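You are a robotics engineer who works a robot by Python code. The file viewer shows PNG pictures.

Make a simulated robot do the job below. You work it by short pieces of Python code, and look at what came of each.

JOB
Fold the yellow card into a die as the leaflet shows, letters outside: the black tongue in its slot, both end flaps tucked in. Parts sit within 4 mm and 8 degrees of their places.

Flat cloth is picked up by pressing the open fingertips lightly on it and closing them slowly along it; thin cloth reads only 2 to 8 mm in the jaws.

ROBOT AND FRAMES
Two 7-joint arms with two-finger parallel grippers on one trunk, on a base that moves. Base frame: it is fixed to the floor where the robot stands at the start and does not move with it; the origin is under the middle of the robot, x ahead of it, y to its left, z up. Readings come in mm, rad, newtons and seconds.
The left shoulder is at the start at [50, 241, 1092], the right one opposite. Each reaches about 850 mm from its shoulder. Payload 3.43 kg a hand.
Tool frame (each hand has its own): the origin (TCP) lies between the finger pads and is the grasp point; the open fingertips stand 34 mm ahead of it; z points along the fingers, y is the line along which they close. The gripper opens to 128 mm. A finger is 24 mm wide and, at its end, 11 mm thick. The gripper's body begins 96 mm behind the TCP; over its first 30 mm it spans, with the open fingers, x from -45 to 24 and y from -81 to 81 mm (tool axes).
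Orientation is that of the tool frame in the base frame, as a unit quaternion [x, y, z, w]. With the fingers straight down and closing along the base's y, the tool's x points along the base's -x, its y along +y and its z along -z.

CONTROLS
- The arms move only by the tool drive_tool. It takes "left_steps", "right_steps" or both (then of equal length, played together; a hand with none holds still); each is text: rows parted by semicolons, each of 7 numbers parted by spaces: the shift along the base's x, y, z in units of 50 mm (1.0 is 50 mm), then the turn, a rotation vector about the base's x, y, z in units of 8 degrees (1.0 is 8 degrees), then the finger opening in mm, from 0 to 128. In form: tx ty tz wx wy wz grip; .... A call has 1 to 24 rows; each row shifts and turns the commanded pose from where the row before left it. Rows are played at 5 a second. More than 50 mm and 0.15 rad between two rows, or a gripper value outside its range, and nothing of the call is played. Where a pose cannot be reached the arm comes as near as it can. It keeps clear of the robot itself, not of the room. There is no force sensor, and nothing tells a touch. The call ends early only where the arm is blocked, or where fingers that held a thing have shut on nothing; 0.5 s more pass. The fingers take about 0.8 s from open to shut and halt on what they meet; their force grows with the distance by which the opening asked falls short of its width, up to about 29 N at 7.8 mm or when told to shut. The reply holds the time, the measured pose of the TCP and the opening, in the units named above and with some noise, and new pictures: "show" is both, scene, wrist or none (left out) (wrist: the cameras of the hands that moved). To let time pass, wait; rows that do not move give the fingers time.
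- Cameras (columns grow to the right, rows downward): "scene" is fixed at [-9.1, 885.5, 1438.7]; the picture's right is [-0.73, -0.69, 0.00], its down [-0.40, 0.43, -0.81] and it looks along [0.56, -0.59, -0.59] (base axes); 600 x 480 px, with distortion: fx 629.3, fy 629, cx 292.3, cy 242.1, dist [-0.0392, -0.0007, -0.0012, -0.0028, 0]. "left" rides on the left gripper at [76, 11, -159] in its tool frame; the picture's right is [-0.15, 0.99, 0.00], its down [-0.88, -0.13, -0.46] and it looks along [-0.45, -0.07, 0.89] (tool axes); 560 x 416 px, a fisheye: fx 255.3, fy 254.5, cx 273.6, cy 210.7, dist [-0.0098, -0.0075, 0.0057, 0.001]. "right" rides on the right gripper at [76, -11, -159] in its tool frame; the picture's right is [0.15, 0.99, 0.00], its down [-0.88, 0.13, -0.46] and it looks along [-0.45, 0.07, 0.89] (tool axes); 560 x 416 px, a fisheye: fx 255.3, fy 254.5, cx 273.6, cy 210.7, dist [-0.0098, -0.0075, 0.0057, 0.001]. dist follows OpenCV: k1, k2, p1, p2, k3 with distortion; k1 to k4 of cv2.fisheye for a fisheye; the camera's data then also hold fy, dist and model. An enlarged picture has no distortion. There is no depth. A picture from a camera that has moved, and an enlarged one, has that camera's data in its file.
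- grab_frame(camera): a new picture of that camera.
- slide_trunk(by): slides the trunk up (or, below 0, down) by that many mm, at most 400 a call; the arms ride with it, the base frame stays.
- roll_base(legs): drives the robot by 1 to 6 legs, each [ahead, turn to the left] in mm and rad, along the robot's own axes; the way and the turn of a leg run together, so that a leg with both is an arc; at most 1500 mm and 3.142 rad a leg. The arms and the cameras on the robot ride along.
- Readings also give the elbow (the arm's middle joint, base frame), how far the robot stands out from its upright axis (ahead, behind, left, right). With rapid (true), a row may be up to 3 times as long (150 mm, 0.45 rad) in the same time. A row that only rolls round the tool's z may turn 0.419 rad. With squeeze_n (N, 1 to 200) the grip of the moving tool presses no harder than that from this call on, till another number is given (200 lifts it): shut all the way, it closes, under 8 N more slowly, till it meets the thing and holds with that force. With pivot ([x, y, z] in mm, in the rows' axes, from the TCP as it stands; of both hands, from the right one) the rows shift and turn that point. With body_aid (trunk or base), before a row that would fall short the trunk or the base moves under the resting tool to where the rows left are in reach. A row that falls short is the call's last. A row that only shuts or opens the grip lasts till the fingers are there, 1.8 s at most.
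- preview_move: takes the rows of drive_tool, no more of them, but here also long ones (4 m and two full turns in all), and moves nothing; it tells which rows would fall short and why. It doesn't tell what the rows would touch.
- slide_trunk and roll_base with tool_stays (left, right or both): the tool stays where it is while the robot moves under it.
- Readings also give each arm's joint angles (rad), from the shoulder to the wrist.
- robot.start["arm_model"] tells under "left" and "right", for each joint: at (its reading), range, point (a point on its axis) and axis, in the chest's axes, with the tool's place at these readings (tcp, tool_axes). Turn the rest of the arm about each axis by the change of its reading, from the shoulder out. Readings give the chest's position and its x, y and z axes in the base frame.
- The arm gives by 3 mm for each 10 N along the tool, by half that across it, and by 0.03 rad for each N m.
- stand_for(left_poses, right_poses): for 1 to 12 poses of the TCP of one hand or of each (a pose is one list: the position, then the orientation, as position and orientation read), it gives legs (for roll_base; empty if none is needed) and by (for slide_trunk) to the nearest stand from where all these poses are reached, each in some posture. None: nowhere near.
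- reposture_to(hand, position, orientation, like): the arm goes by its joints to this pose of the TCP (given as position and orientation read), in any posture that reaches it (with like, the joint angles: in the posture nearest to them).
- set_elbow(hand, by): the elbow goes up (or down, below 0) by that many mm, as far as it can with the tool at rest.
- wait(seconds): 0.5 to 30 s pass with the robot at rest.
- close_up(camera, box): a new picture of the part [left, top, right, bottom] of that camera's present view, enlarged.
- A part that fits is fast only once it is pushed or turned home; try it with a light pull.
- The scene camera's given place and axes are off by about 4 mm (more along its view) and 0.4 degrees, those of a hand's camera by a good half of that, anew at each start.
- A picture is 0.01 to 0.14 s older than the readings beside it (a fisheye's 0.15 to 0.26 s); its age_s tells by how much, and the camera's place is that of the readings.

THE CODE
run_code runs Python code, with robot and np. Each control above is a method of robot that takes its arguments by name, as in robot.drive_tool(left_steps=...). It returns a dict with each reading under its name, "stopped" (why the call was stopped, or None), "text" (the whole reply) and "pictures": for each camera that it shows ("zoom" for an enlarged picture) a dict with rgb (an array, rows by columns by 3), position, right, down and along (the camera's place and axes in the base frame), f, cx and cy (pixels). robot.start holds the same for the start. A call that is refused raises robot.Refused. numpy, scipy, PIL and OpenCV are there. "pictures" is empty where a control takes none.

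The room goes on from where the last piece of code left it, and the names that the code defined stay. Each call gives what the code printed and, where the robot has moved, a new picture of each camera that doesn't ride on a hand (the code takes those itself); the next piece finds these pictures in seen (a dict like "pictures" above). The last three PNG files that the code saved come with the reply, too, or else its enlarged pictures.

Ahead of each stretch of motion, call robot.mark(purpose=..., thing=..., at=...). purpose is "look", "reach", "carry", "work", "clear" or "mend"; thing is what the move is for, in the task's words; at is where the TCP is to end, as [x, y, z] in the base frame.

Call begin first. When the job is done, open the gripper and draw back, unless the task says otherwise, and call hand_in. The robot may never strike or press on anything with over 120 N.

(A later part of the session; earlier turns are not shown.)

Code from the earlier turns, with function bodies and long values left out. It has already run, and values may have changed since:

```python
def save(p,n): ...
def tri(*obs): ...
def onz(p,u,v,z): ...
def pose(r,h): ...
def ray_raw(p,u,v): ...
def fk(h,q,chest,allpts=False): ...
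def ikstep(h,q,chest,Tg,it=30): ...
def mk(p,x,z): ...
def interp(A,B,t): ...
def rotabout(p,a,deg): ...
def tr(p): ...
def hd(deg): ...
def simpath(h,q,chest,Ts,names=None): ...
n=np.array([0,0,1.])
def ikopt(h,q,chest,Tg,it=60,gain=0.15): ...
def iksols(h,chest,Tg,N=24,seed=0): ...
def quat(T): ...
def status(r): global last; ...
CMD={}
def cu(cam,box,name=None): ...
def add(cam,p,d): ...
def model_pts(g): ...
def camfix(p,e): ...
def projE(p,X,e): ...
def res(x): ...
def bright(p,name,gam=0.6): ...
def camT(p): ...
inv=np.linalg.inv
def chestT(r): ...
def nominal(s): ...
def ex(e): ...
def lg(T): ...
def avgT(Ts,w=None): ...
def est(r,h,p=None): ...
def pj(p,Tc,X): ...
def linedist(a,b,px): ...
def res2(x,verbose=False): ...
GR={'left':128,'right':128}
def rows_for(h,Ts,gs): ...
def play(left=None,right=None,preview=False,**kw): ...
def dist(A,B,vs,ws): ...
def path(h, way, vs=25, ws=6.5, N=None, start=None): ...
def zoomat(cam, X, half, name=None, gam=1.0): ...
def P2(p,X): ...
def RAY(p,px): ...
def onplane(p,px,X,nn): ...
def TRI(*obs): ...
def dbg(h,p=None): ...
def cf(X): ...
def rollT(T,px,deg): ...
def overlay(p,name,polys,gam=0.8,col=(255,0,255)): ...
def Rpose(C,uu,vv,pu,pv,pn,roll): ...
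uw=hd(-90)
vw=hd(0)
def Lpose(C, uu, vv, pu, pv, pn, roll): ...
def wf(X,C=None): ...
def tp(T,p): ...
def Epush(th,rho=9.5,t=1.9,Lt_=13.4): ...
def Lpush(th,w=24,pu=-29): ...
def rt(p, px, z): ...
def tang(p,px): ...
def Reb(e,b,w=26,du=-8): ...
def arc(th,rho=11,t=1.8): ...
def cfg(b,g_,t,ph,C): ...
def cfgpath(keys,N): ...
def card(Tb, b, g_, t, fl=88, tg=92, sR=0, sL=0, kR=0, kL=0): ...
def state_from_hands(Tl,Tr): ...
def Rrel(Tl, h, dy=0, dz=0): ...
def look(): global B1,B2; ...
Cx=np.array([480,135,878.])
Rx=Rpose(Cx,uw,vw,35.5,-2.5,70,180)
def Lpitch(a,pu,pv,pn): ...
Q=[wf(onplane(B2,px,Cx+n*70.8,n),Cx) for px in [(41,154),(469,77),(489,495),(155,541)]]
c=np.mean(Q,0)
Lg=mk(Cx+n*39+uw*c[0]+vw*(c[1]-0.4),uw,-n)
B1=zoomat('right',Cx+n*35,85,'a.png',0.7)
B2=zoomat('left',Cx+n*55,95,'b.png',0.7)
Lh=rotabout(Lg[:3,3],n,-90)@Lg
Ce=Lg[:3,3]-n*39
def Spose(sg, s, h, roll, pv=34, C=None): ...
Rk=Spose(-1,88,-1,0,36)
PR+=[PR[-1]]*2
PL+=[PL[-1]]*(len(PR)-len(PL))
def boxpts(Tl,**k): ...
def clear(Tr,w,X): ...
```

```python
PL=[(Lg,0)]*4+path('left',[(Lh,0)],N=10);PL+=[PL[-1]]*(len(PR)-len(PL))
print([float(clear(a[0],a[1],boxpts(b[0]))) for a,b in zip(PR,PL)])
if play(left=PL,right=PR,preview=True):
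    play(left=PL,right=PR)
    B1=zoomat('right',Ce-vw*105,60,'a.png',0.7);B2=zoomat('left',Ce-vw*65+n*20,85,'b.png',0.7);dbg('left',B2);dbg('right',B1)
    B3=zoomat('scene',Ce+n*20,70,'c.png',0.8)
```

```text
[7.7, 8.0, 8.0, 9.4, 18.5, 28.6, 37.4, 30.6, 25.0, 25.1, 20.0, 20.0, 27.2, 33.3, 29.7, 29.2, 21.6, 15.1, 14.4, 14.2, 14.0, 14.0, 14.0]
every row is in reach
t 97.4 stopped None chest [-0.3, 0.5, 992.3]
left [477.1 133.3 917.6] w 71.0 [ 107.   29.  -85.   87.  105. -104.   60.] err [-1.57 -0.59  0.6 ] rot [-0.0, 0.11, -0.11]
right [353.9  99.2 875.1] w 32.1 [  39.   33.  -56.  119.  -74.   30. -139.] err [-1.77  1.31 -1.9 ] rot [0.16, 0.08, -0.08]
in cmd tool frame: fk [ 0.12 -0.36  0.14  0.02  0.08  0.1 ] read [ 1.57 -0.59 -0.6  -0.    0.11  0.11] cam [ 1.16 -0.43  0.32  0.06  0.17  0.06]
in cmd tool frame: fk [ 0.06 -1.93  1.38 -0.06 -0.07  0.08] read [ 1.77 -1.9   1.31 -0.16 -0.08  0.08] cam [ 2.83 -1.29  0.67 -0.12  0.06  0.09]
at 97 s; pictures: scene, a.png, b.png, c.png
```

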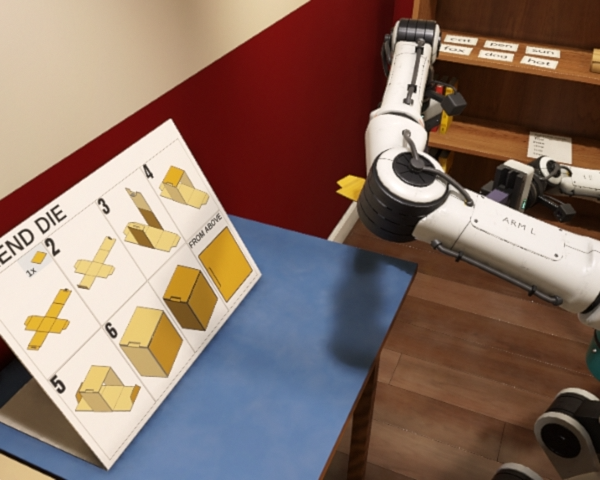

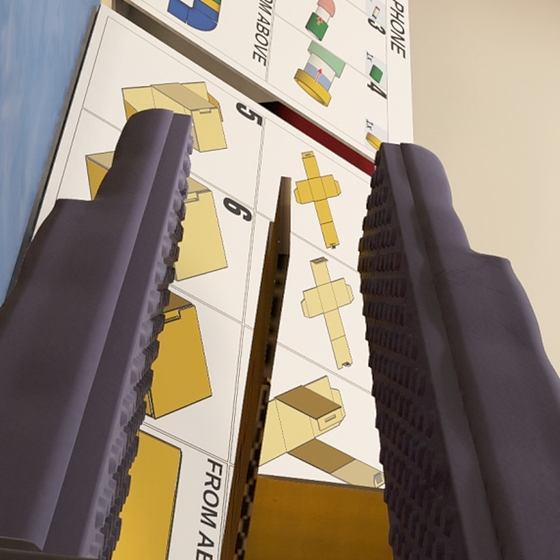

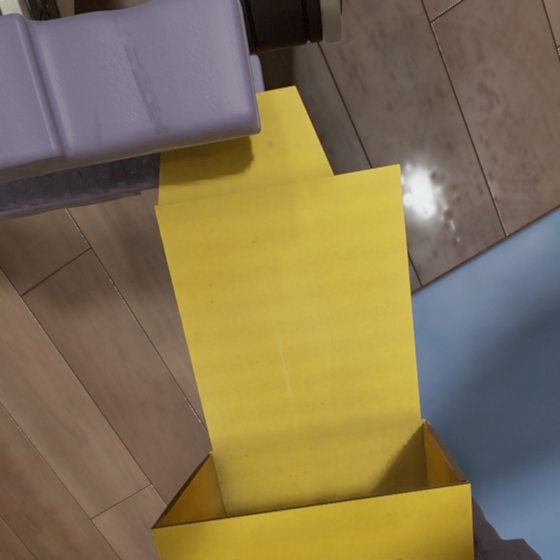

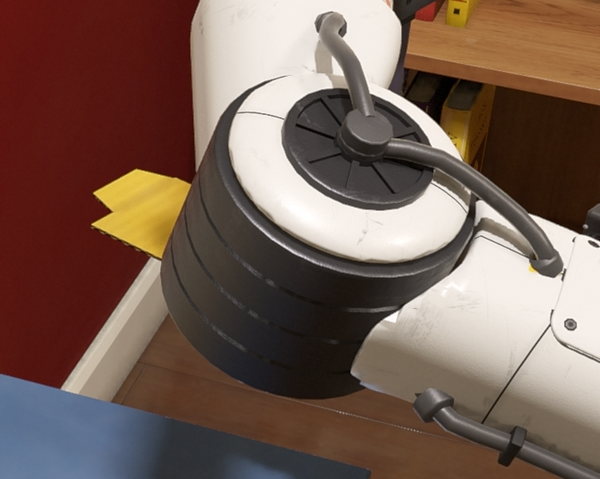

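```python
for px in [(151,529),(471,483)]: print('top',rt(B2,px,-31.0))
for px in [(210,452),(426,420),(155,206),(399,164),(333,175),(297,87)]: print('side',rt(B2,px,39.2))
X,e=TRI((B2,(297,87)),(B1,(290,177)));print(wf(X,Ce),e,'R',tp(inv(B1['T']),X),'L',tp(inv(B2['T']),X))
print(rt(B1,(290,177),35+9.1),rt(B1,(288,254),35-25.4),rt(B1,(244,559),35-34))
print(P2(B2,tp(B1['T'],(-11.8,17,34))))
```

```text
top [ 35.15 -34.67 -31.  ]
top [ 35.14  35.67 -31.  ]
side [ 35.37 -34.52  39.2 ]
side [35.16 35.37 39.2 ]
side [102.83 -33.16  39.2 ]
side [102.45  33.61  39.2 ]
side [102.63  15.89  39.2 ]
side [122.18   9.63  39.2 ]
[  -9.39 -123.15   -0.46] [0.04, 0.04] R [-1.    2.23 44.2 ] L [122.34   9.63  39.7 ]
[-0.91  2.23 44.1 ] [-1.03  1.98  9.6 ] [-57.5    2.17   1.  ]
[[259.82 133.06]]
at 97 s; pictures: none, as the robot has not moved
```

```python
Tp=CMD['right']@tr([-0.7,1.35,0])
robot.mark(purpose='work',thing='fold up the tuck of the first end flap',at=rollT(Tp,(-20,0),100)[:3,3].round().tolist())
P=[(Tp,14),(Tp,0),(Tp,0),(Tp,0)]+path('right',[(rollT(Tp,(-20,0),a),0) for a in range(5,101,5)],start=(Tp,0),N=15);P+=[P[-1]]
if play(right=P,preview=True):
    play(right=P,squeeze_n=10)
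    B1=zoomat('right',Ce-vw*75,80,'a.png',0.7);B2=zoomat('left',Ce-vw*65+n*20,85,'b.png',0.7);dbg('left',B2);dbg('right',B1)
```

```text
every row is in reach
t 103.5 stopped None chest [-0.3, 0.5, 992.5]
left [477.5 133.1 917.5] w 71.0 [ 107.   29.  -85.   87.  105. -104.   60.] err [-1.17 -0.79  0.5 ] rot [-0.11, -0.0, -0.0]
right [380.2  97.5 898.3] w 1.4 [ 56.  37. -69. 116. -51.  21. -52.] err [ 0.36 -0.39  0.25] rot [0.12, -0.03, 0.1]
in cmd tool frame: fk [ 0.21 -0.66  0.01  0.05  0.05 -0.07] read [ 1.17 -0.79 -0.5   0.11  0.    0.  ] cam [ 0.08 -0.33  0.65  0.09  0.05 -0.15]
in cmd tool frame: fk [ 0.29  0.34 -0.38  0.12  0.03  0.03] read [ 0.31  0.31 -0.39  0.12  0.1  -0.03] cam [ 0.49  0.61 -0.34  0.14  0.17  0.2 ]
at 103 s; pictures: scene, a.png, b.png
```

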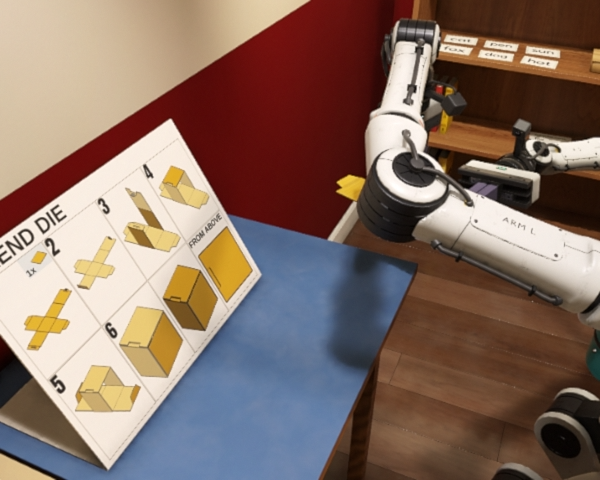

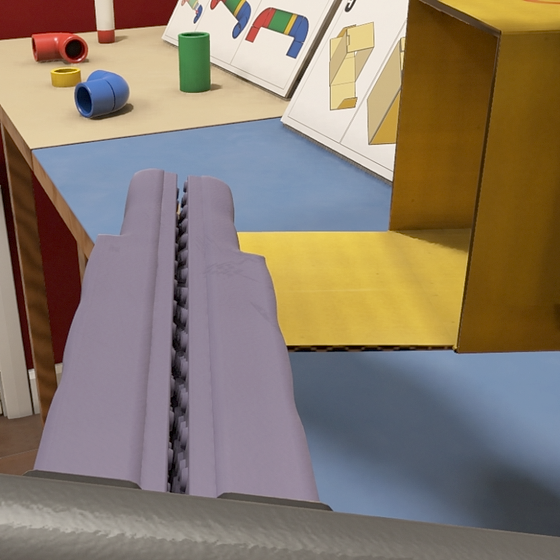

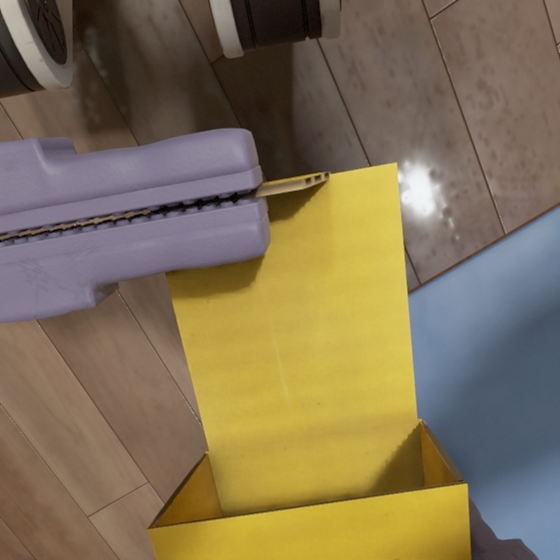

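```python
Rk=Spose(1,88,-1,0,36)
robot.mark(purpose='reach',thing='second end flap',at=Rk[:3,3].round().tolist())
T=CMD['right']
P=[(tr(n*1)@T,18)]
P+=path('right',[(Spose(-1,62,30,100,48),30),(Spose(-1,35,34,108,92),32),(Spose(-1,-10,30,124,108),32),(Spose(1,10,18,36,108),32),(Spose(1,66,2,6,90),32),(Spose(1,86,-1,0,68),32),(Rk,30)],start=P[-1],vs=30,ws=7.5);P+=[P[-1]]*2
X=boxpts(Lh,kR=70);print(len(P),[float(clear(a[0],a[1],X)) for a in P])
if play(right=P,preview=True):
    play(right=[(T,18)]+P[1:])
    B1=zoomat('right',Ce+vw*105,60,'a.png',0.7);B2=zoomat('left',Ce-vw*65+n*20,85,'b.png',0.7);dbg('left',B2);dbg('right',B1)
    B3=zoomat('scene',Ce+vw*100,40,'c.png',0.8)
```

```text
19 [0.0, 3.7, 10.5, 18.8, 21.6, 20.4, 24.3, 19.4, 21.6, 28.2, 33.1, 29.2, 26.7, 24.6, 16.1, 14.6, 14.0, 14.0, 14.0]
every row is in reach
t 107.8 stopped None chest [1.0, -0.0, 992.3]
left [477.1 133.1 917.6] w 71.0 [ 107.   29.  -85.   87.  105. -104.   60.] err [-1.57 -0.79  0.6 ] rot [-0.0, 0.11, -0.11]
right [602.7  96.4 877.4] w 30.1 [ 72.  12. -73.  48. -20.  56.  -3.] err [ 1.03 -1.49  0.4 ] rot [-0.32, -0.16, -0.0]
in cmd tool frame: fk [ 0.22 -0.49  0.51  0.    0.07  0.14] read [ 1.57 -0.79 -0.6  -0.    0.11  0.11] cam [ 0.49  0.64 -0.2  -0.06  0.07  0.17]
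in cmd tool frame: fk [ 0.56  0.48 -0.31 -0.27  0.01 -0.04] read [ 1.03 -0.4  -1.49 -0.32  0.   -0.16] cam [ 0.97 -0.35 -0.33 -0.25  0.01 -0.04]
at 108 s; pictures: scene, a.png, b.png, c.png
```

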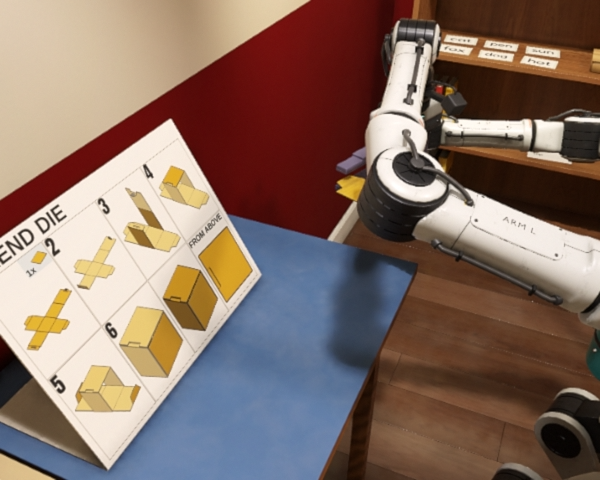

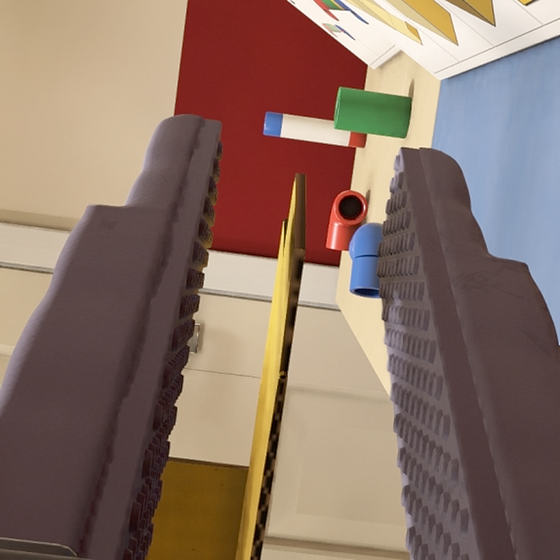

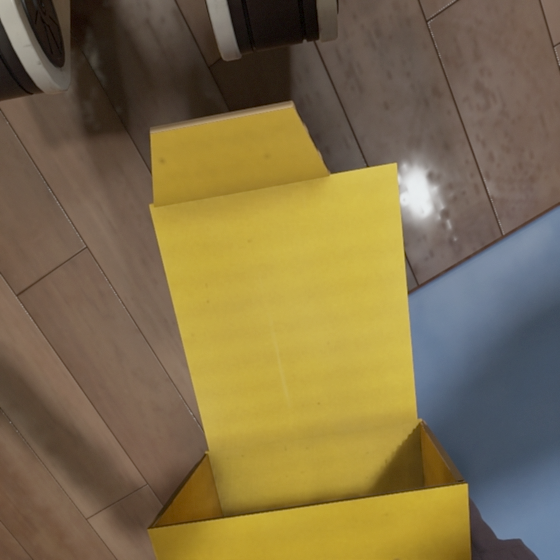

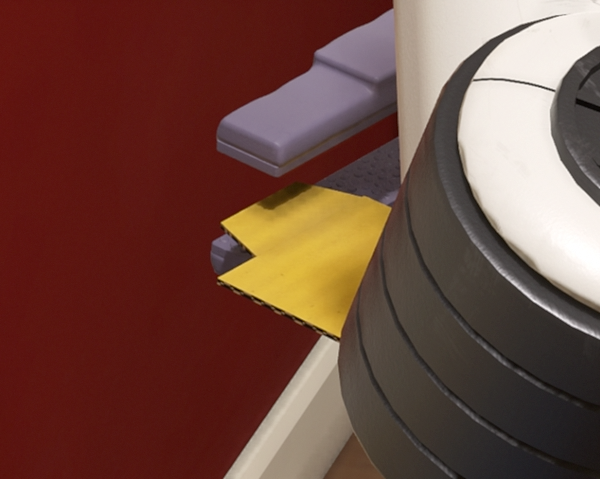

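```python
a=rt(B1,(296,173),36.5+9.1);b=rt(B1,(293,249),36.5-25.4);print(a,b,rt(B1,(252,559),36.5-34))
m=(a+b)/2
Tp=CMD['right']@tr([m[0]+0.3,m[1]+0.85,0])
robot.mark(purpose='work',thing='fold up the tuck of the second end flap',at=rollT(Tp,(-20,0),-100)[:3,3].round().tolist())
P=[(Tp,14),(Tp,0),(Tp,0)]+path('right',[(rollT(Tp,(-20,0),-a),0) for a in range(5,101,5)],start=(Tp,0),N=15)
if play(right=P,preview=True):
    play(right=P)
    B1=zoomat('right',Ce+vw*65+n*20,90,'a.png',0.7);dbg('right',B1)
    P=path('right',[(rollT(Tp,(-20,0),-a),0) for a in range(95,54,-5)],N=7)
    P+=[(rollT(Tp,(-20,0),-50),17),(rollT(Tp,(-20,0),-48)@tr([6,0,0]),20),(rollT(Tp,(-20,0),-45)@tr([11,0,0]),22),(rollT(Tp,(-20,0),-45)@tr([11,0,0]),22)]
    play(right=P)
    B2=zoomat('right',Ce+vw*95+n*10,55,'b.png',0.7);dbg('right',B2)
```

```text
[-0.09 -1.4  45.6 ] [-0.36 -1.31 11.1 ] [-58.23  -0.76   2.5 ]
every row is in reach
t 113.5 stopped None chest [1.0, 0.2, 991.9]
left [477.4 133.4 917.4] w 71.0 [ 107.   29.  -85.   87.  105. -104.   60.] err [-1.27 -0.49  0.4 ] rot [-0.11, -0.0, -0.11]
right [578.2  97.5 896.9] w 0.6 [ 64.  14. -57.  61. -40.  54. -91.] err [-0.07 -0.39 -0.3 ] rot [0.18, -0.04, -0.04]
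in cmd tool frame: fk [-0.44  0.   -0.47 -0.04  0.23 -0.08] read [-0.28 -0.12 -0.39 -0.07  0.17 -0.04] cam [ 0.17 -0.56 -0.29  0.01  0.07 -0.08]
t 116.2 stopped None chest [1.0, 0.1, 991.9]
left [477.2 133.3 917.6] w 71.0 [ 107.   29.  -85.   87.  105. -104.   60.] err [-1.47 -0.59  0.6 ] rot [-0.0, 0.11, -0.11]
right [605.1  96.5 900.7] w 23.0 [ 71.  12. -65.  49. -30.  57. -42.] err [ 1.44 -1.39  1.27] rot [-0.15, -0.23, -0.06]
in cmd tool frame: fk [ 1.8   1.   -0.72 -0.17 -0.05 -0.11] read [ 1.92  0.12 -1.39 -0.15 -0.06 -0.23] cam [ 1.35 -0.04 -1.04 -0.16 -0.16 -0.02]
at 116 s; pictures: scene, a.png, b.png
```

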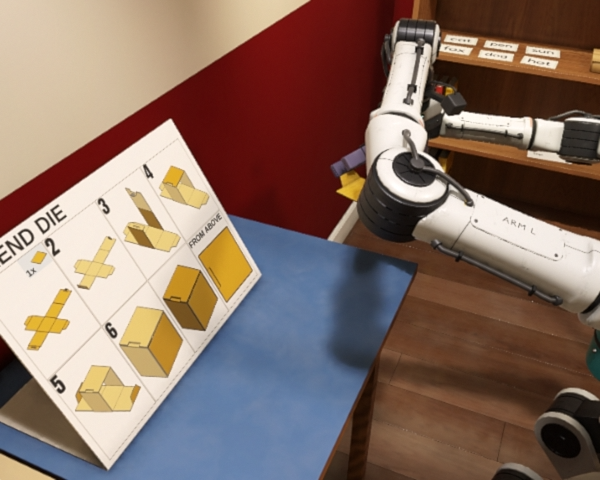

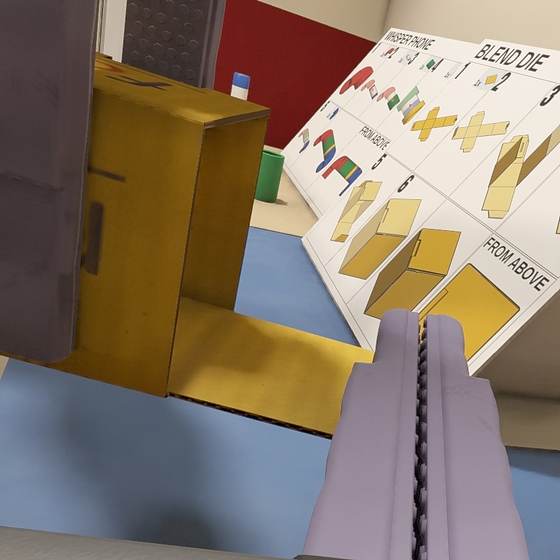

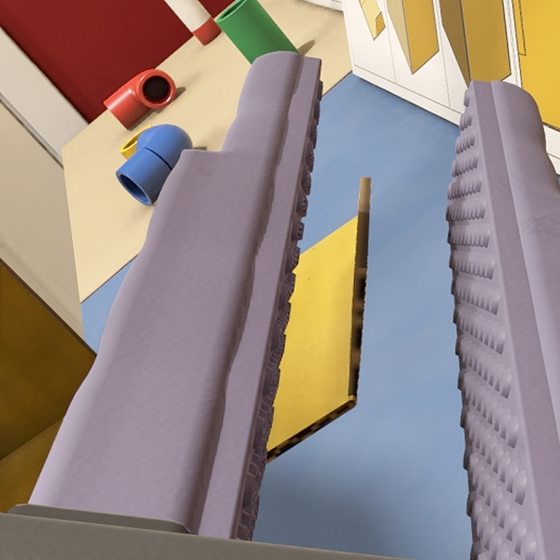

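```python
def d2(a): a=np.radians(a);return np.array([np.cos(a),np.sin(a)])
def sh(p,px,pv,sg):
    X=onplane(p,px,Ce+uw*pv,uw);return np.array([(X-Ce)@vw*sg-35,(X-Ce)@n])
print('tip',sh(B2,(365,177),-9.1,1),sh(B2,(363,212),25.4,1),'K',sh(B2,(354,400),34,1),'top corner',sh(B1,(204,124),35.8,1),'base corner',sh(B1,(165,396),35.8,1))
OFF={1:np.array([0.1,-0.5]),-1:np.array([-0.7,0.35])}
def corner_pose(sg,E,r,w,pv=34):
    c=np.array(E)+12*d2(r)-w/2*d2(r+90)+OFF[sg];return (Spose(sg,c[0],c[1],r,pv),w)
def pegE(s_,k,r,rho=12):
    K=68*d2(s_)
    if s_+k-r<90: return K+19.7*d2(s_+k)+0.85*d2(s_+k-90)-(19.7-rho)*d2(r+90)
    return K+rho*d2(s_+k)+0.85*d2(s_+k-90)
def peg(sg,s_,k,r,w=17,rho=12): return corner_pose(sg,pegE(s_,k,r,rho),r,w)
SW=[(0,46,0),(1,58,0),(2,72,0),(4,86,0),(8,98,0),(16,106,0),(25,108,0),(34,109,0),(43,110,2),(50,110,8),(57,110,14),(64,110,21)]
robot.mark(purpose='work',thing='tuck in the second end flap',at=Spose(1,13,65,0)[:3,3].round().tolist())
P=path('right',[corner_pose(1,(83,20),28,20),corner_pose(1,(87,13),12,17),corner_pose(1,(85,7),0,17)],N=7)
P+=path('right',[peg(1,*k) for k in SW[:5]],start=P[-1],N=6)
P+=[peg(1,*k) for k in SW[5:]];P+=[P[-1]]*2
if play(right=P,preview=True):
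    play(right=P[:14])
    B1=zoomat('right',Ce+vw*85+n*25,55,'a.png',0.7);dbg('right',B1)
    B3=zoomat('scene',Ce+vw*90+n*20,35,'c.png',0.8)
```

```text
tip [80.7  14.43] [86.77 21.52] K [68.42 -0.48] top corner [-1.12 67.75] base corner [ 0.31 -2.54]
every row is in reach
t 119.6 stopped None chest [-0.1, -0.9, 992.0]
left [476.9 133.3 917.4] w 71.0 [ 107.   29.  -85.   87.  105. -104.   60.] err [-1.77 -0.59  0.4 ] rot [-0.0, 0.11, -0.11]
right [584.6 100.4 898.8] w 16.9 [ 72.  17. -74.  58. -21.  51.   0.] err [-0.9   0.51  0.43] rot [0.0, 0.0, -0.0]
in cmd tool frame: fk [-0.96  0.38  0.38 -0.16  0.07 -0.06] read [-0.9  -0.43  0.51  0.    0.    0.  ] cam [ 1.14 -2.    0.17 -0.09  0.06  0.09]
at 120 s; pictures: scene, a.png, c.png
```

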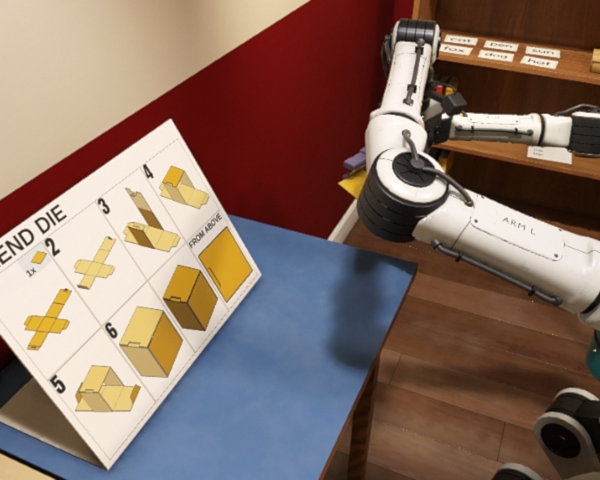

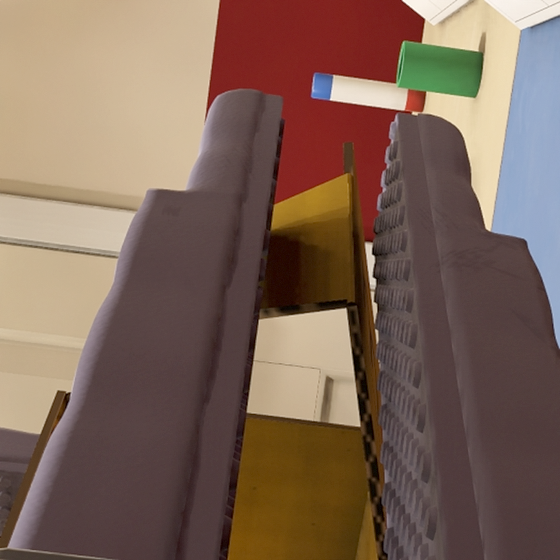

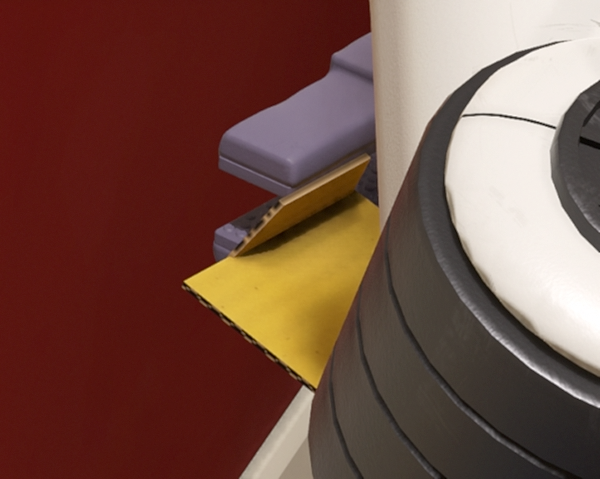

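```python
print('K',sh(B1,(352,303),34,1),sh(B1,(349,143),-34,1),'tuck pt',sh(B1,(260,314),28.5,1))
play(right=P[14:])
B1=zoomat('right',Ce+vw*50+n*60,55,'a.png',0.6);dbg('right',B1)
B3=zoomat('scene',Ce+vw*50+n*60,35,'c.png',0.8)
```

```text
K [65.48 16.42] [64.65 16.41] tuck pt [58.83 29.31]
t 121.3 stopped None chest [-0.1, -0.9, 992.0]
left [477.1 133.3 917.3] w 71.0 [ 107.   29.  -85.   87.  105. -104.   60.] err [-1.57 -0.59  0.3 ] rot [-0.0, 0.11, -0.11]
right [546.8  98.3 937.5] w 17.1 [ 72.  23. -70.  74. -27.  43. -10.] err [ 0.82 -1.59  0.42] rot [-0.06, 0.06, -0.09]
in cmd tool frame: fk [ 1.34  0.44 -1.24 -0.24  0.16  0.02] read [ 0.91 -0.1  -1.59 -0.09  0.06  0.06] cam [ 2.04 -0.08 -1.56 -0.23  0.13  0.09]
at 121 s; pictures: scene, a.png, c.png
```

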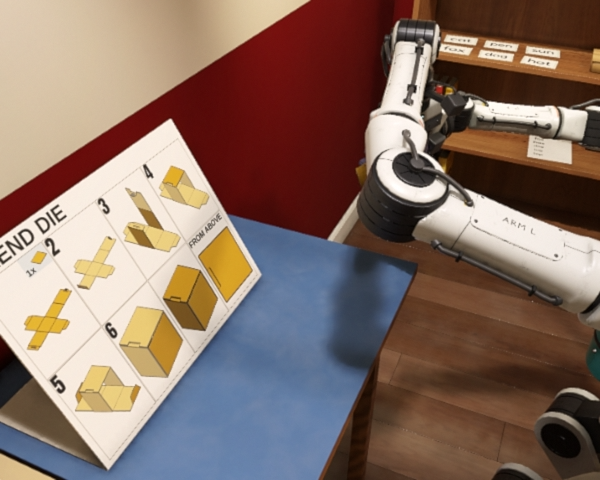

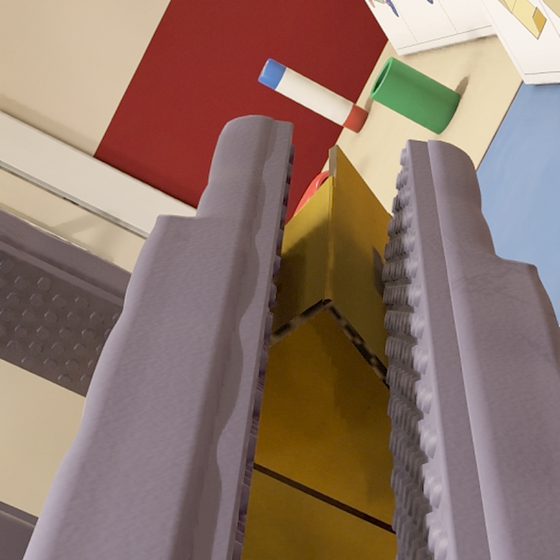

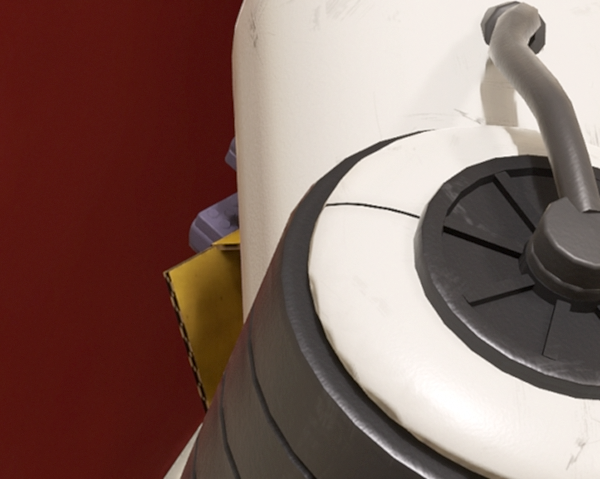

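```python
def tuckstate(p,sg,K,Tk,Sd,Be,Kf=None,dv=0):
    k=sh(p,K,33.2+dv,sg);s_=sh(p,Sd,34+dv,sg);k34=sh(p,K,34+dv,sg);pv=28.5
    for _ in range(4):
        t=sh(p,Tk,pv+dv,sg);pv=32.4-7*np.linalg.norm(t-k)/19.7
    a=np.degrees(np.arctan2(*(t-k)[::-1]))%360;sg_=np.degrees(np.arctan2(*(k34-s_)[::-1]))
    print('K',k,'|K|',np.linalg.norm(k),'sigma',sg_,np.degrees(np.arctan2(k[1],k[0])),'tuck dir',a,'kappa',a-sg_,'rho',np.linalg.norm(t-k),'B edge',[sh(p,b,35+dv,sg) for b in Be], 'Kfar',sh(p,Kf,-34+dv,sg) if Kf else '')
    print('peg1',[(lambda X:np.array([(X-Ce)@vw*sg-35,(X-Ce)@n]))(tp(p['T'],(-12,y,0))) for y in(-sg*GR['right']/2,sg*GR['right']/2)])
tuckstate(B1,1,(328,302),(272,339),(386,378),[(255,467),(392,528)],(332,148))
B2=zoomat('right',Ce+vw*58+n*58+uw*30,22,'a.png',0.55)
```

```text
K [29.99 59.12] |K| 66.29136085199647 sigma 63.13004332419144 63.10605079062879 tuck dir 164.7137703202996 kappa 101.58372699610817 rho 12.390327197623874 B edge [array([ 0.48, 55.77]), array([ 0.71, 31.6 ])] Kfar [29.74 59.35]
peg1 [array([19.45, 63.07]), array([25.52, 47.2 ])]
at 121 s; pictures: a.png
```

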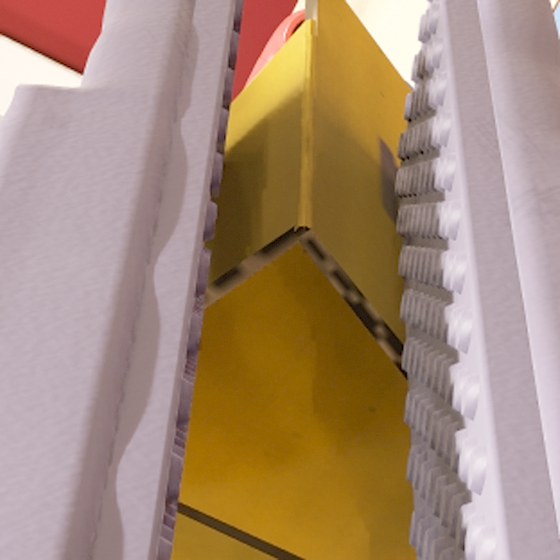

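```python
OFF[1]=np.array([0.0,-2.2])
P=[peg(1,66,110,24),peg(1,69,110,27),peg(1,70,110,28),peg(1,70,110,28),peg(1,70,110,28)]
play(right=P)
B1=zoomat('right',Ce+vw*50+n*60,55,'a.png',0.6);dbg('right',B1)
B2=zoomat('right',Ce+vw*52+n*58+uw*30,22,'b.png',0.55)
```

```text
t 122.4 stopped None chest [-0.1, -0.9, 992.0]
left [477.1 133.4 917.1] w 71.0 [ 107.   29.  -85.   87.  105. -104.   60.] err [-1.57 -0.49  0.1 ] rot [-0.0, 0.23, -0.11]
right [540.3  98.9 938.7] w 17.1 [ 71.  24. -69.  77. -29.  42. -16.] err [ 0.79 -0.99  0.02] rot [-0.1, 0.08, -0.28]
in cmd tool frame: fk [ 0.64  0.73 -1.14 -0.23  0.19  0.26] read [ 0.71  0.35 -0.99 -0.22  0.2   0.08] cam [ 2.2  -0.05 -0.68 -0.19  0.26  0.28]
at 122 s; pictures: scene, a.png, b.png
```

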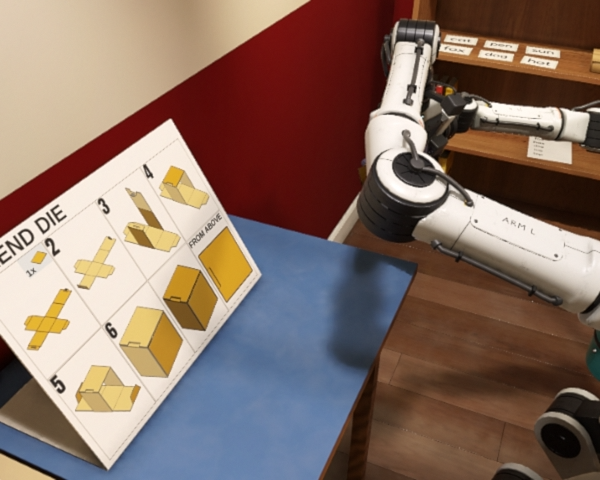

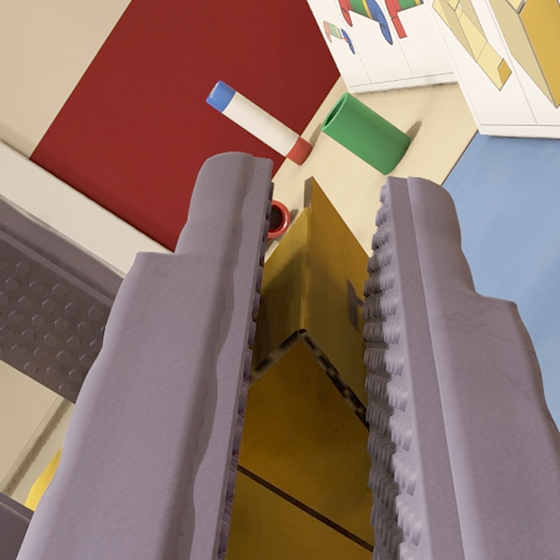

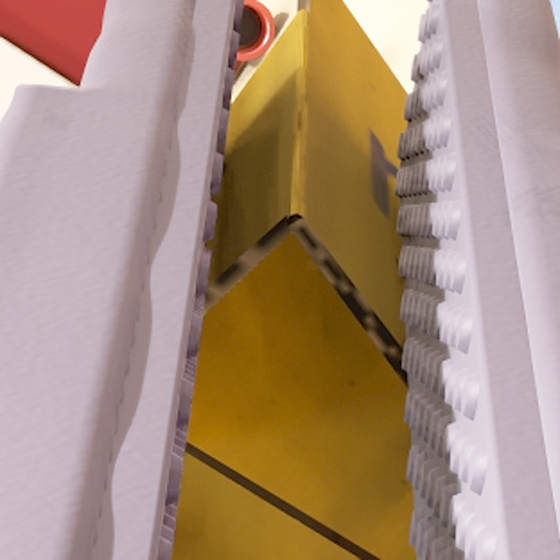

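```python
tuckstate(B2,1,(293,222),(208,297),(405,372),[(187,449),(372,557)])
```

```text
K [23.69 61.38] |K| 65.7892164931317 sigma 69.35068464706616 68.89400493050397 tuck dir 178.0919344174105 kappa 108.74124977034434 rho 12.84188481033366 B edge [array([ 0.39, 56.46]), array([ 0.66, 36.09])] Kfar 
peg1 [array([12.4 , 62.71]), array([20.32, 47.67])]
at 122 s; pictures: none, as the robot has not moved
```

```python
def peg2(sg,s_,r,w,rad=54):
    c=rad*d2(s_)+0.85*d2(s_-90)+12*d2(r)+w/2*d2(r+90)+OFF[sg];return (Spose(sg,c[0],c[1],r),w)
P=[peg(1,73,110,30),peg(1,76.5,108,30),peg2(1,77,24,21),peg2(1,78,18,24),peg2(1,80,11,27),peg2(1,82,5,27),peg2(1,82,5,27)]
play(right=P)
B1=zoomat('right',Ce+vw*45+n*60+uw*15,40,'a.png',0.6);dbg('right',B1)
B2=zoomat('left',Ce+n*70-vw*10,70,'b.png',0.7)
```

```text
t 124.0 stopped None chest [-0.1, -0.9, 992.5]
left [477.1 133.6 918. ] w 71.0 [ 107.   29.  -85.   87.  105. -104.   60.] err [-1.57 -0.29  1.  ] rot [0.0, 0.0, -0.23]
right [533.5  99.  943. ] w 27.4 [ 75.  25. -75.  79. -21.  39.   3.] err [ 0.7  -0.89 -0.65] rot [-0.07, -0.02, -0.33]
in cmd tool frame: fk [ 0.75 -0.2  -0.55 -0.03  0.23 -0.07] read [ 0.64  0.71 -0.89 -0.1   0.32 -0.02] cam [ 2.39  0.84 -0.86 -0.18  0.2   0.05]
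at 124 s; pictures: scene, a.png, b.png
```

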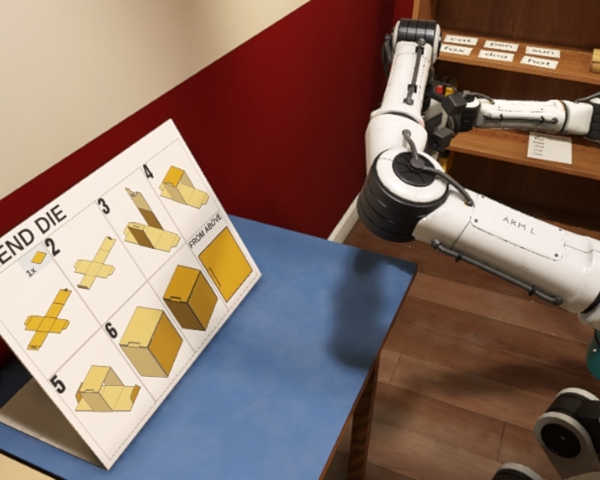

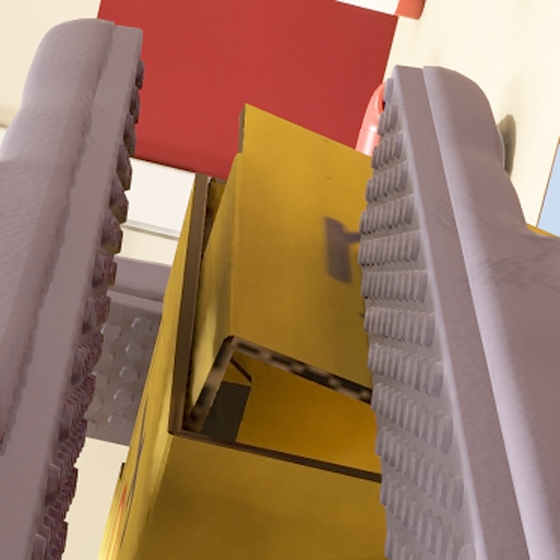

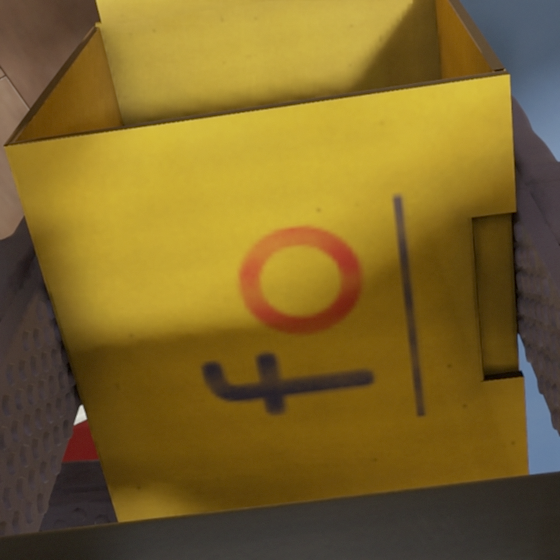

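```python
print('K',sh(B1,(233,341),33.5,1),'top corner',sh(B1,(168,432),35.5,1),sh(B1,(195,173),-35,1))
P=[peg2(1,85,2,27),peg2(1,88,0,27),peg2(1,90,0,27),peg2(1,91.5,0,27),peg2(1,91.5,0,27),peg2(1,91.5,0,27)]
play(right=P)
B1=zoomat('right',Ce+vw*40+n*60+uw*15,40,'a.png',0.6);dbg('right',B1);dbg('left')
B2=zoomat('left',Ce+n*70-vw*10,70,'b.png',0.7)
```

```text
K [11.06 65.37] top corner [-0.04 69.85] [ 0.19 69.85]
t 125.3 stopped None chest [-0.1, -0.9, 992.5]
left [476.9 133.7 917.8] w 71.0 [ 107.   29.  -85.   87.  105. -104.   60.] err [-1.77 -0.19  0.8 ] rot [-0.0, 0.11, -0.23]
right [527.   99.3 943.5] w 27.4 [ 75.  27. -76.  81. -20.  37.   7.] err [ 1.89 -0.59  0.2 ] rot [0.16, -0.24, -0.24]
in cmd tool frame: fk [ 2.35  0.6  -0.87  0.01  0.39 -0.15] read [ 1.89 -0.2  -0.59  0.16  0.24 -0.24] cam [ 1.72  1.71 -0.91  0.02  0.36 -0.13]
in cmd tool frame: fk [ 1.07 -0.39  0.22  0.03  0.08  0.28] read [ 1.77 -0.19 -0.8  -0.    0.11  0.23] cam
at 125 s; pictures: scene, a.png, b.png
```

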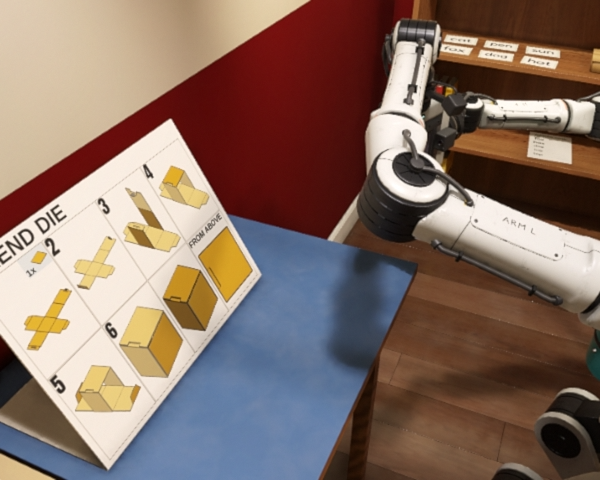

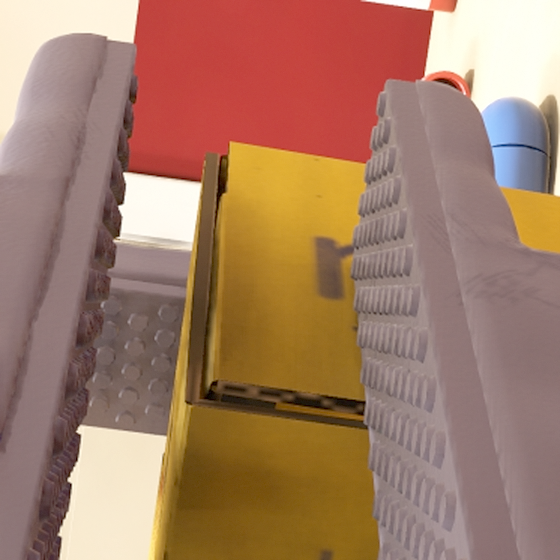

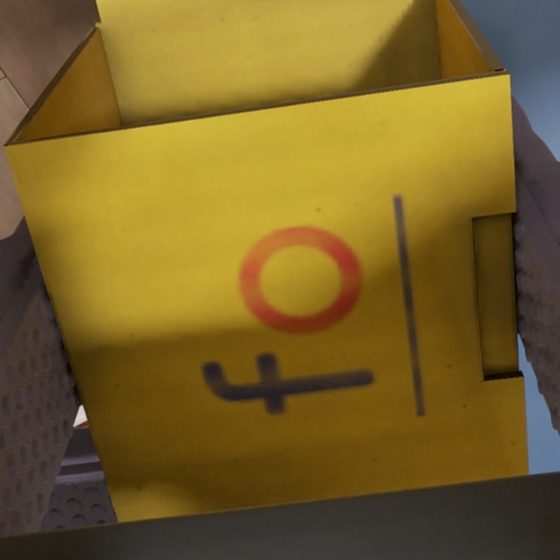

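```python
print('K',sh(B1,(214,386),33.5,1),'top corner',sh(B1,(186,403),35.5,1))
T=tr(-vw*2.5)@CMD['right']
play(right=[(T,27)]*3)
B1=zoomat('right',Ce+vw*40+n*60+uw*15,40,'a.png',0.6);dbg('right',B1)
robot.mark(purpose='clear',thing='second end flap',at=(T[:3,3]+vw*9+uw*8).round().tolist())
play(right=[(tr(vw*4)@T,27),(tr(vw*8+uw*2)@T,27),(tr(vw*9+uw*8)@T,27),(tr(vw*9+uw*8)@T,27)])
B2=zoomat('right',Ce+vw*40+n*60+uw*15,40,'b.png',0.6)
robot.wait(seconds=3)
B4=zoomat('right',Ce+vw*40+n*60+uw*15,40,'c.png',0.6)
```

```text
K [ 0.43 66.05] top corner [-0.89 68.76]
t 126.0 stopped None chest [-0.1, -0.9, 992.5]
left [476.8 133.8 916.6] w 71.0 [ 107.   29.  -85.   87.  105. -104.   60.] err [-1.87 -0.09 -0.4 ] rot [-0.0, 0.11, -0.46]
right [526.8  98.8 943.2] w 27.4 [ 75.  27. -76.  82. -20.  37.   8.] err [ 4.19 -1.09 -0.1 ] rot [0.16, -0.24, -0.41]
in cmd tool frame: fk [ 2.43  0.45 -0.79  0.08  0.41 -0.12] read [ 4.19  0.1  -1.09  0.16  0.41 -0.24] cam [ 2.25 -0.26  0.25  0.05  0.4  -0.21]
t 127.0 stopped None chest [-0.1, -0.9, 992.5]
left [479.5 133.8 917.2] w 71.0 [ 107.   29.  -85.   87.  105. -104.   60.] err [ 0.83 -0.09  0.2 ] rot [0.11, 0.11, -0.11]
right [531.5  91.7 944.7] w 27.3 [ 75.  27. -76.  80. -20.  39.   7.] err [-0.11 -0.19  1.4 ] rot [0.0, -0.24, 0.08]
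at 130 s; pictures: scene, a.png, b.png, c.png
```

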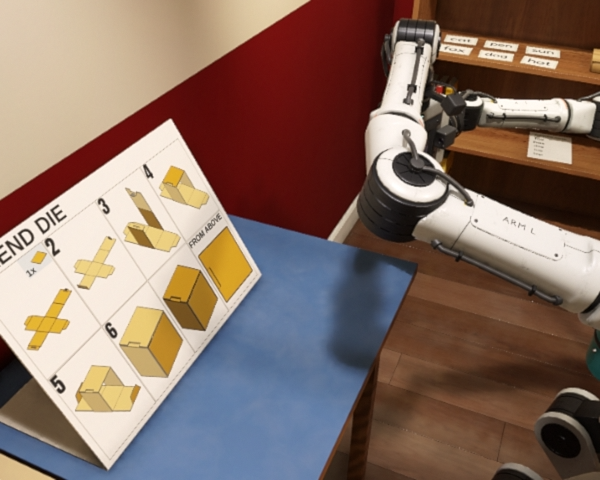

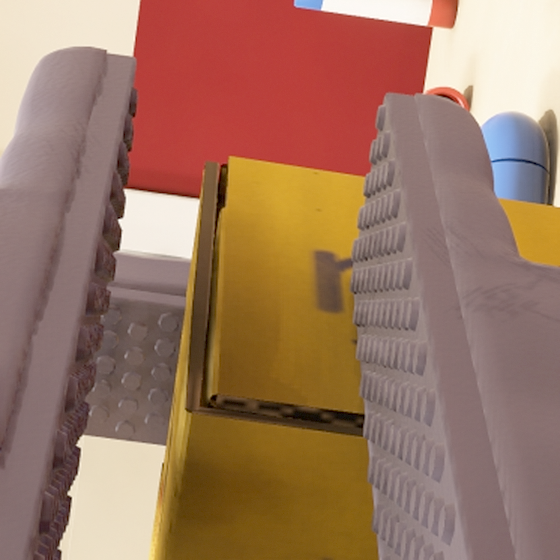

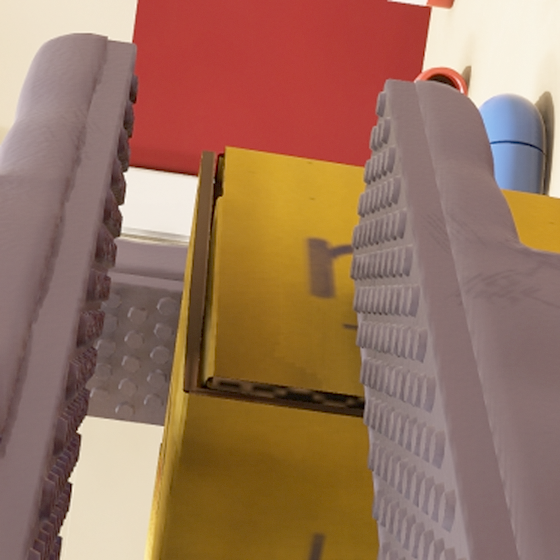

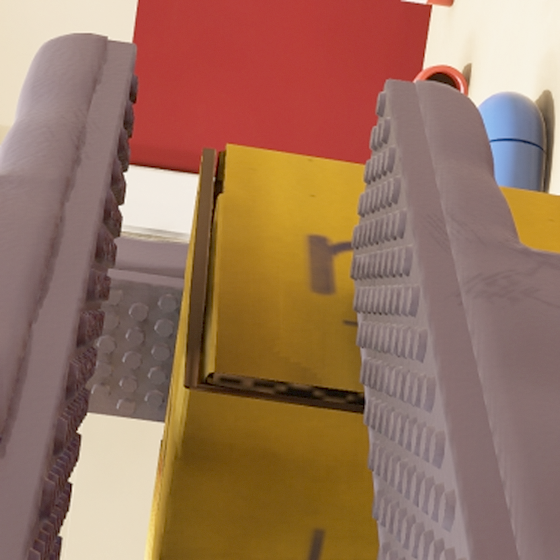

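```python
end=corner_pose(-1,(86,7),0,17)
robot.mark(purpose='reach',thing='first end flap',at=end[0][:3,3].round().tolist())
way=[(Spose(1,24,62,22,70),25),(Spose(1,12,56,50,104),22),(Spose(1,-30,44,90,112),20),(Spose(-1,20,28,55,110),17),(Spose(-1,75,10,25,96),17),(Spose(-1,98,1,10,70),17),end]
pts=[(CMD['right'],GR['right'])]+way
rolls=np.array([0,22,50,90,125,155,170,180]);P=[]
for a in list(np.linspace(0,176,22)[1:])+[179,180]:
    k=min(np.searchsorted(rolls,a,side='right')-1,len(pts)-2);f=(a-rolls[k])/(rolls[k+1]-rolls[k])
    P.append((interp(pts[k][0],pts[k+1][0],f),pts[k][1]*(1-f)+pts[k+1][1]*f))
P+=[P[-1]]
X=boxpts(Lh,kR=48,sL=90,kL=90);print(len(P),[float(clear(a[0],a[1],X)) for a in P])
if play(right=P,preview=True):
    play(right=P)
    B1=zoomat('right',Ce-vw*105+n*5,55,'a.png',0.7);B2=zoomat('left',Ce-vw*65+n*20,85,'b.png',0.7);dbg('left',B2);dbg('right',B1)
```

```text
24 [8.3, 7.5, 6.8, 15.0, 14.8, 17.8, 16.8, 18.4, 20.1, 21.8, 22.9, 22.4, 21.9, 26.5, 34.6, 37.8, 33.8, 29.9, 21.8, 12.8, 3.3, 3.9, 4.1, 4.1]
every row is in reach
t 135.1 stopped None chest [-0.1, -0.9, 992.3]
left [479.4 133.7 917.2] w 71.0 [ 107.   29.  -85.   87.  105. -104.   60.] err [ 0.73 -0.19  0.2 ] rot [0.11, 0.11, -0.11]
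right [346.3  99.  877.1] w 18.2 [  36.   32.  -53.  121.  -78.   31. -136.] err [-0.07 -0.89  0.25] rot [-0.0, 0.24, 0.24]
in cmd tool frame: fk [ 0.33 -0.45  0.21 -0.    0.07  0.16] read [-0.73 -0.19 -0.2  -0.11  0.11  0.11] cam [ 0.21 -0.14  0.36 -0.06  0.19  0.09]
in cmd tool frame: fk [-1.   -0.71 -0.67  0.02  0.12  0.13] read [ 0.07  0.25 -0.89 -0.    0.24  0.24] cam [ 0.16  0.86 -0.81 -0.09  0.15  0.12]
at 135 s; pictures: scene, a.png, b.png
```

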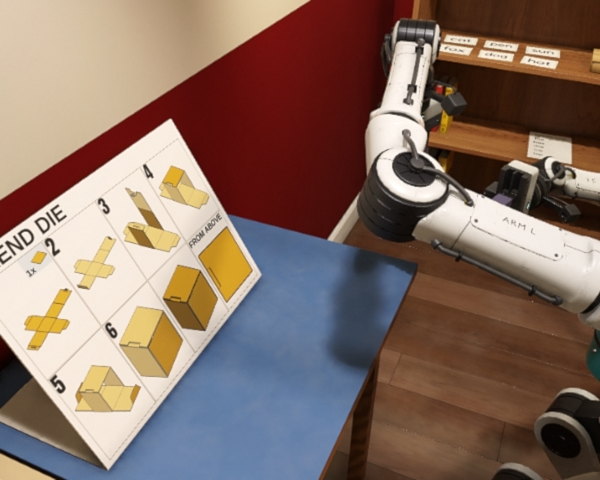

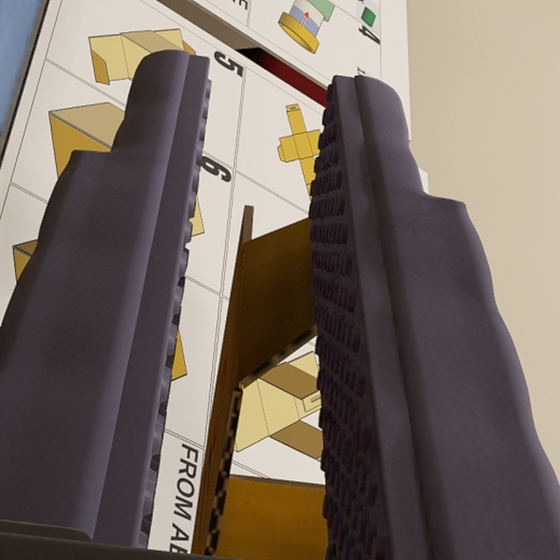

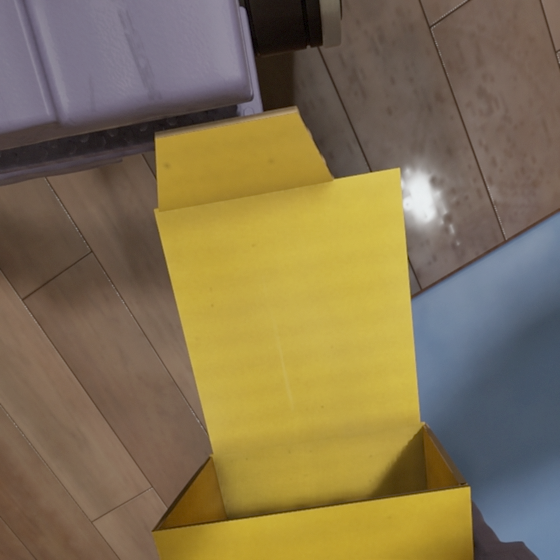

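```python
print('K',sh(B1,(238,387),33.5,-1),sh(B1,(248,206),-34,-1))
OFF[-1]=np.array([-0.3,-1.2])
robot.mark(purpose='work',thing='tuck in the first end flap',at=Spose(-1,13,65,0)[:3,3].round().tolist())
P=path('right',[peg(-1,*k) for k in SW[:5]],N=7)
P+=[peg(-1,*k) for k in SW[5:]]+[peg(-1,69,110,27)];P+=[P[-1]]*2
if play(right=P,preview=True):
    play(right=P)
    B1=zoomat('right',Ce-vw*52+n*58+uw*30,22,'a.png',0.55);dbg('right',B1)
    B2=zoomat('left',Ce-vw*45+n*62,65,'b.png',0.7)
```

```text
K [68.63 -0.7 ] [67.67 -0.41]
every row is in reach
t 138.6 stopped None chest [-0.1, -0.9, 992.3]
left [479.4 133.6 916.9] w 71.0 [ 107.   29.  -85.   87.  105. -104.   60.] err [ 0.73 -0.29 -0.1 ] rot [0.11, 0.11, -0.11]
right [416.4  98.7 940.1] w 16.6 [  50.   28.  -51.  109.  -69.   36. -108.] err [-0.63 -1.19  0.88] rot [0.14, -0.26, -0.12]
in cmd tool frame: fk [ 0.25  0.75  0.11 -0.13  0.01 -0.16] read [ 0.96  0.5  -1.19 -0.18 -0.04 -0.26] cam [-0.45  0.76 -0.28 -0.12 -0.05 -0.07]
at 139 s; pictures: scene, a.png, b.png
```

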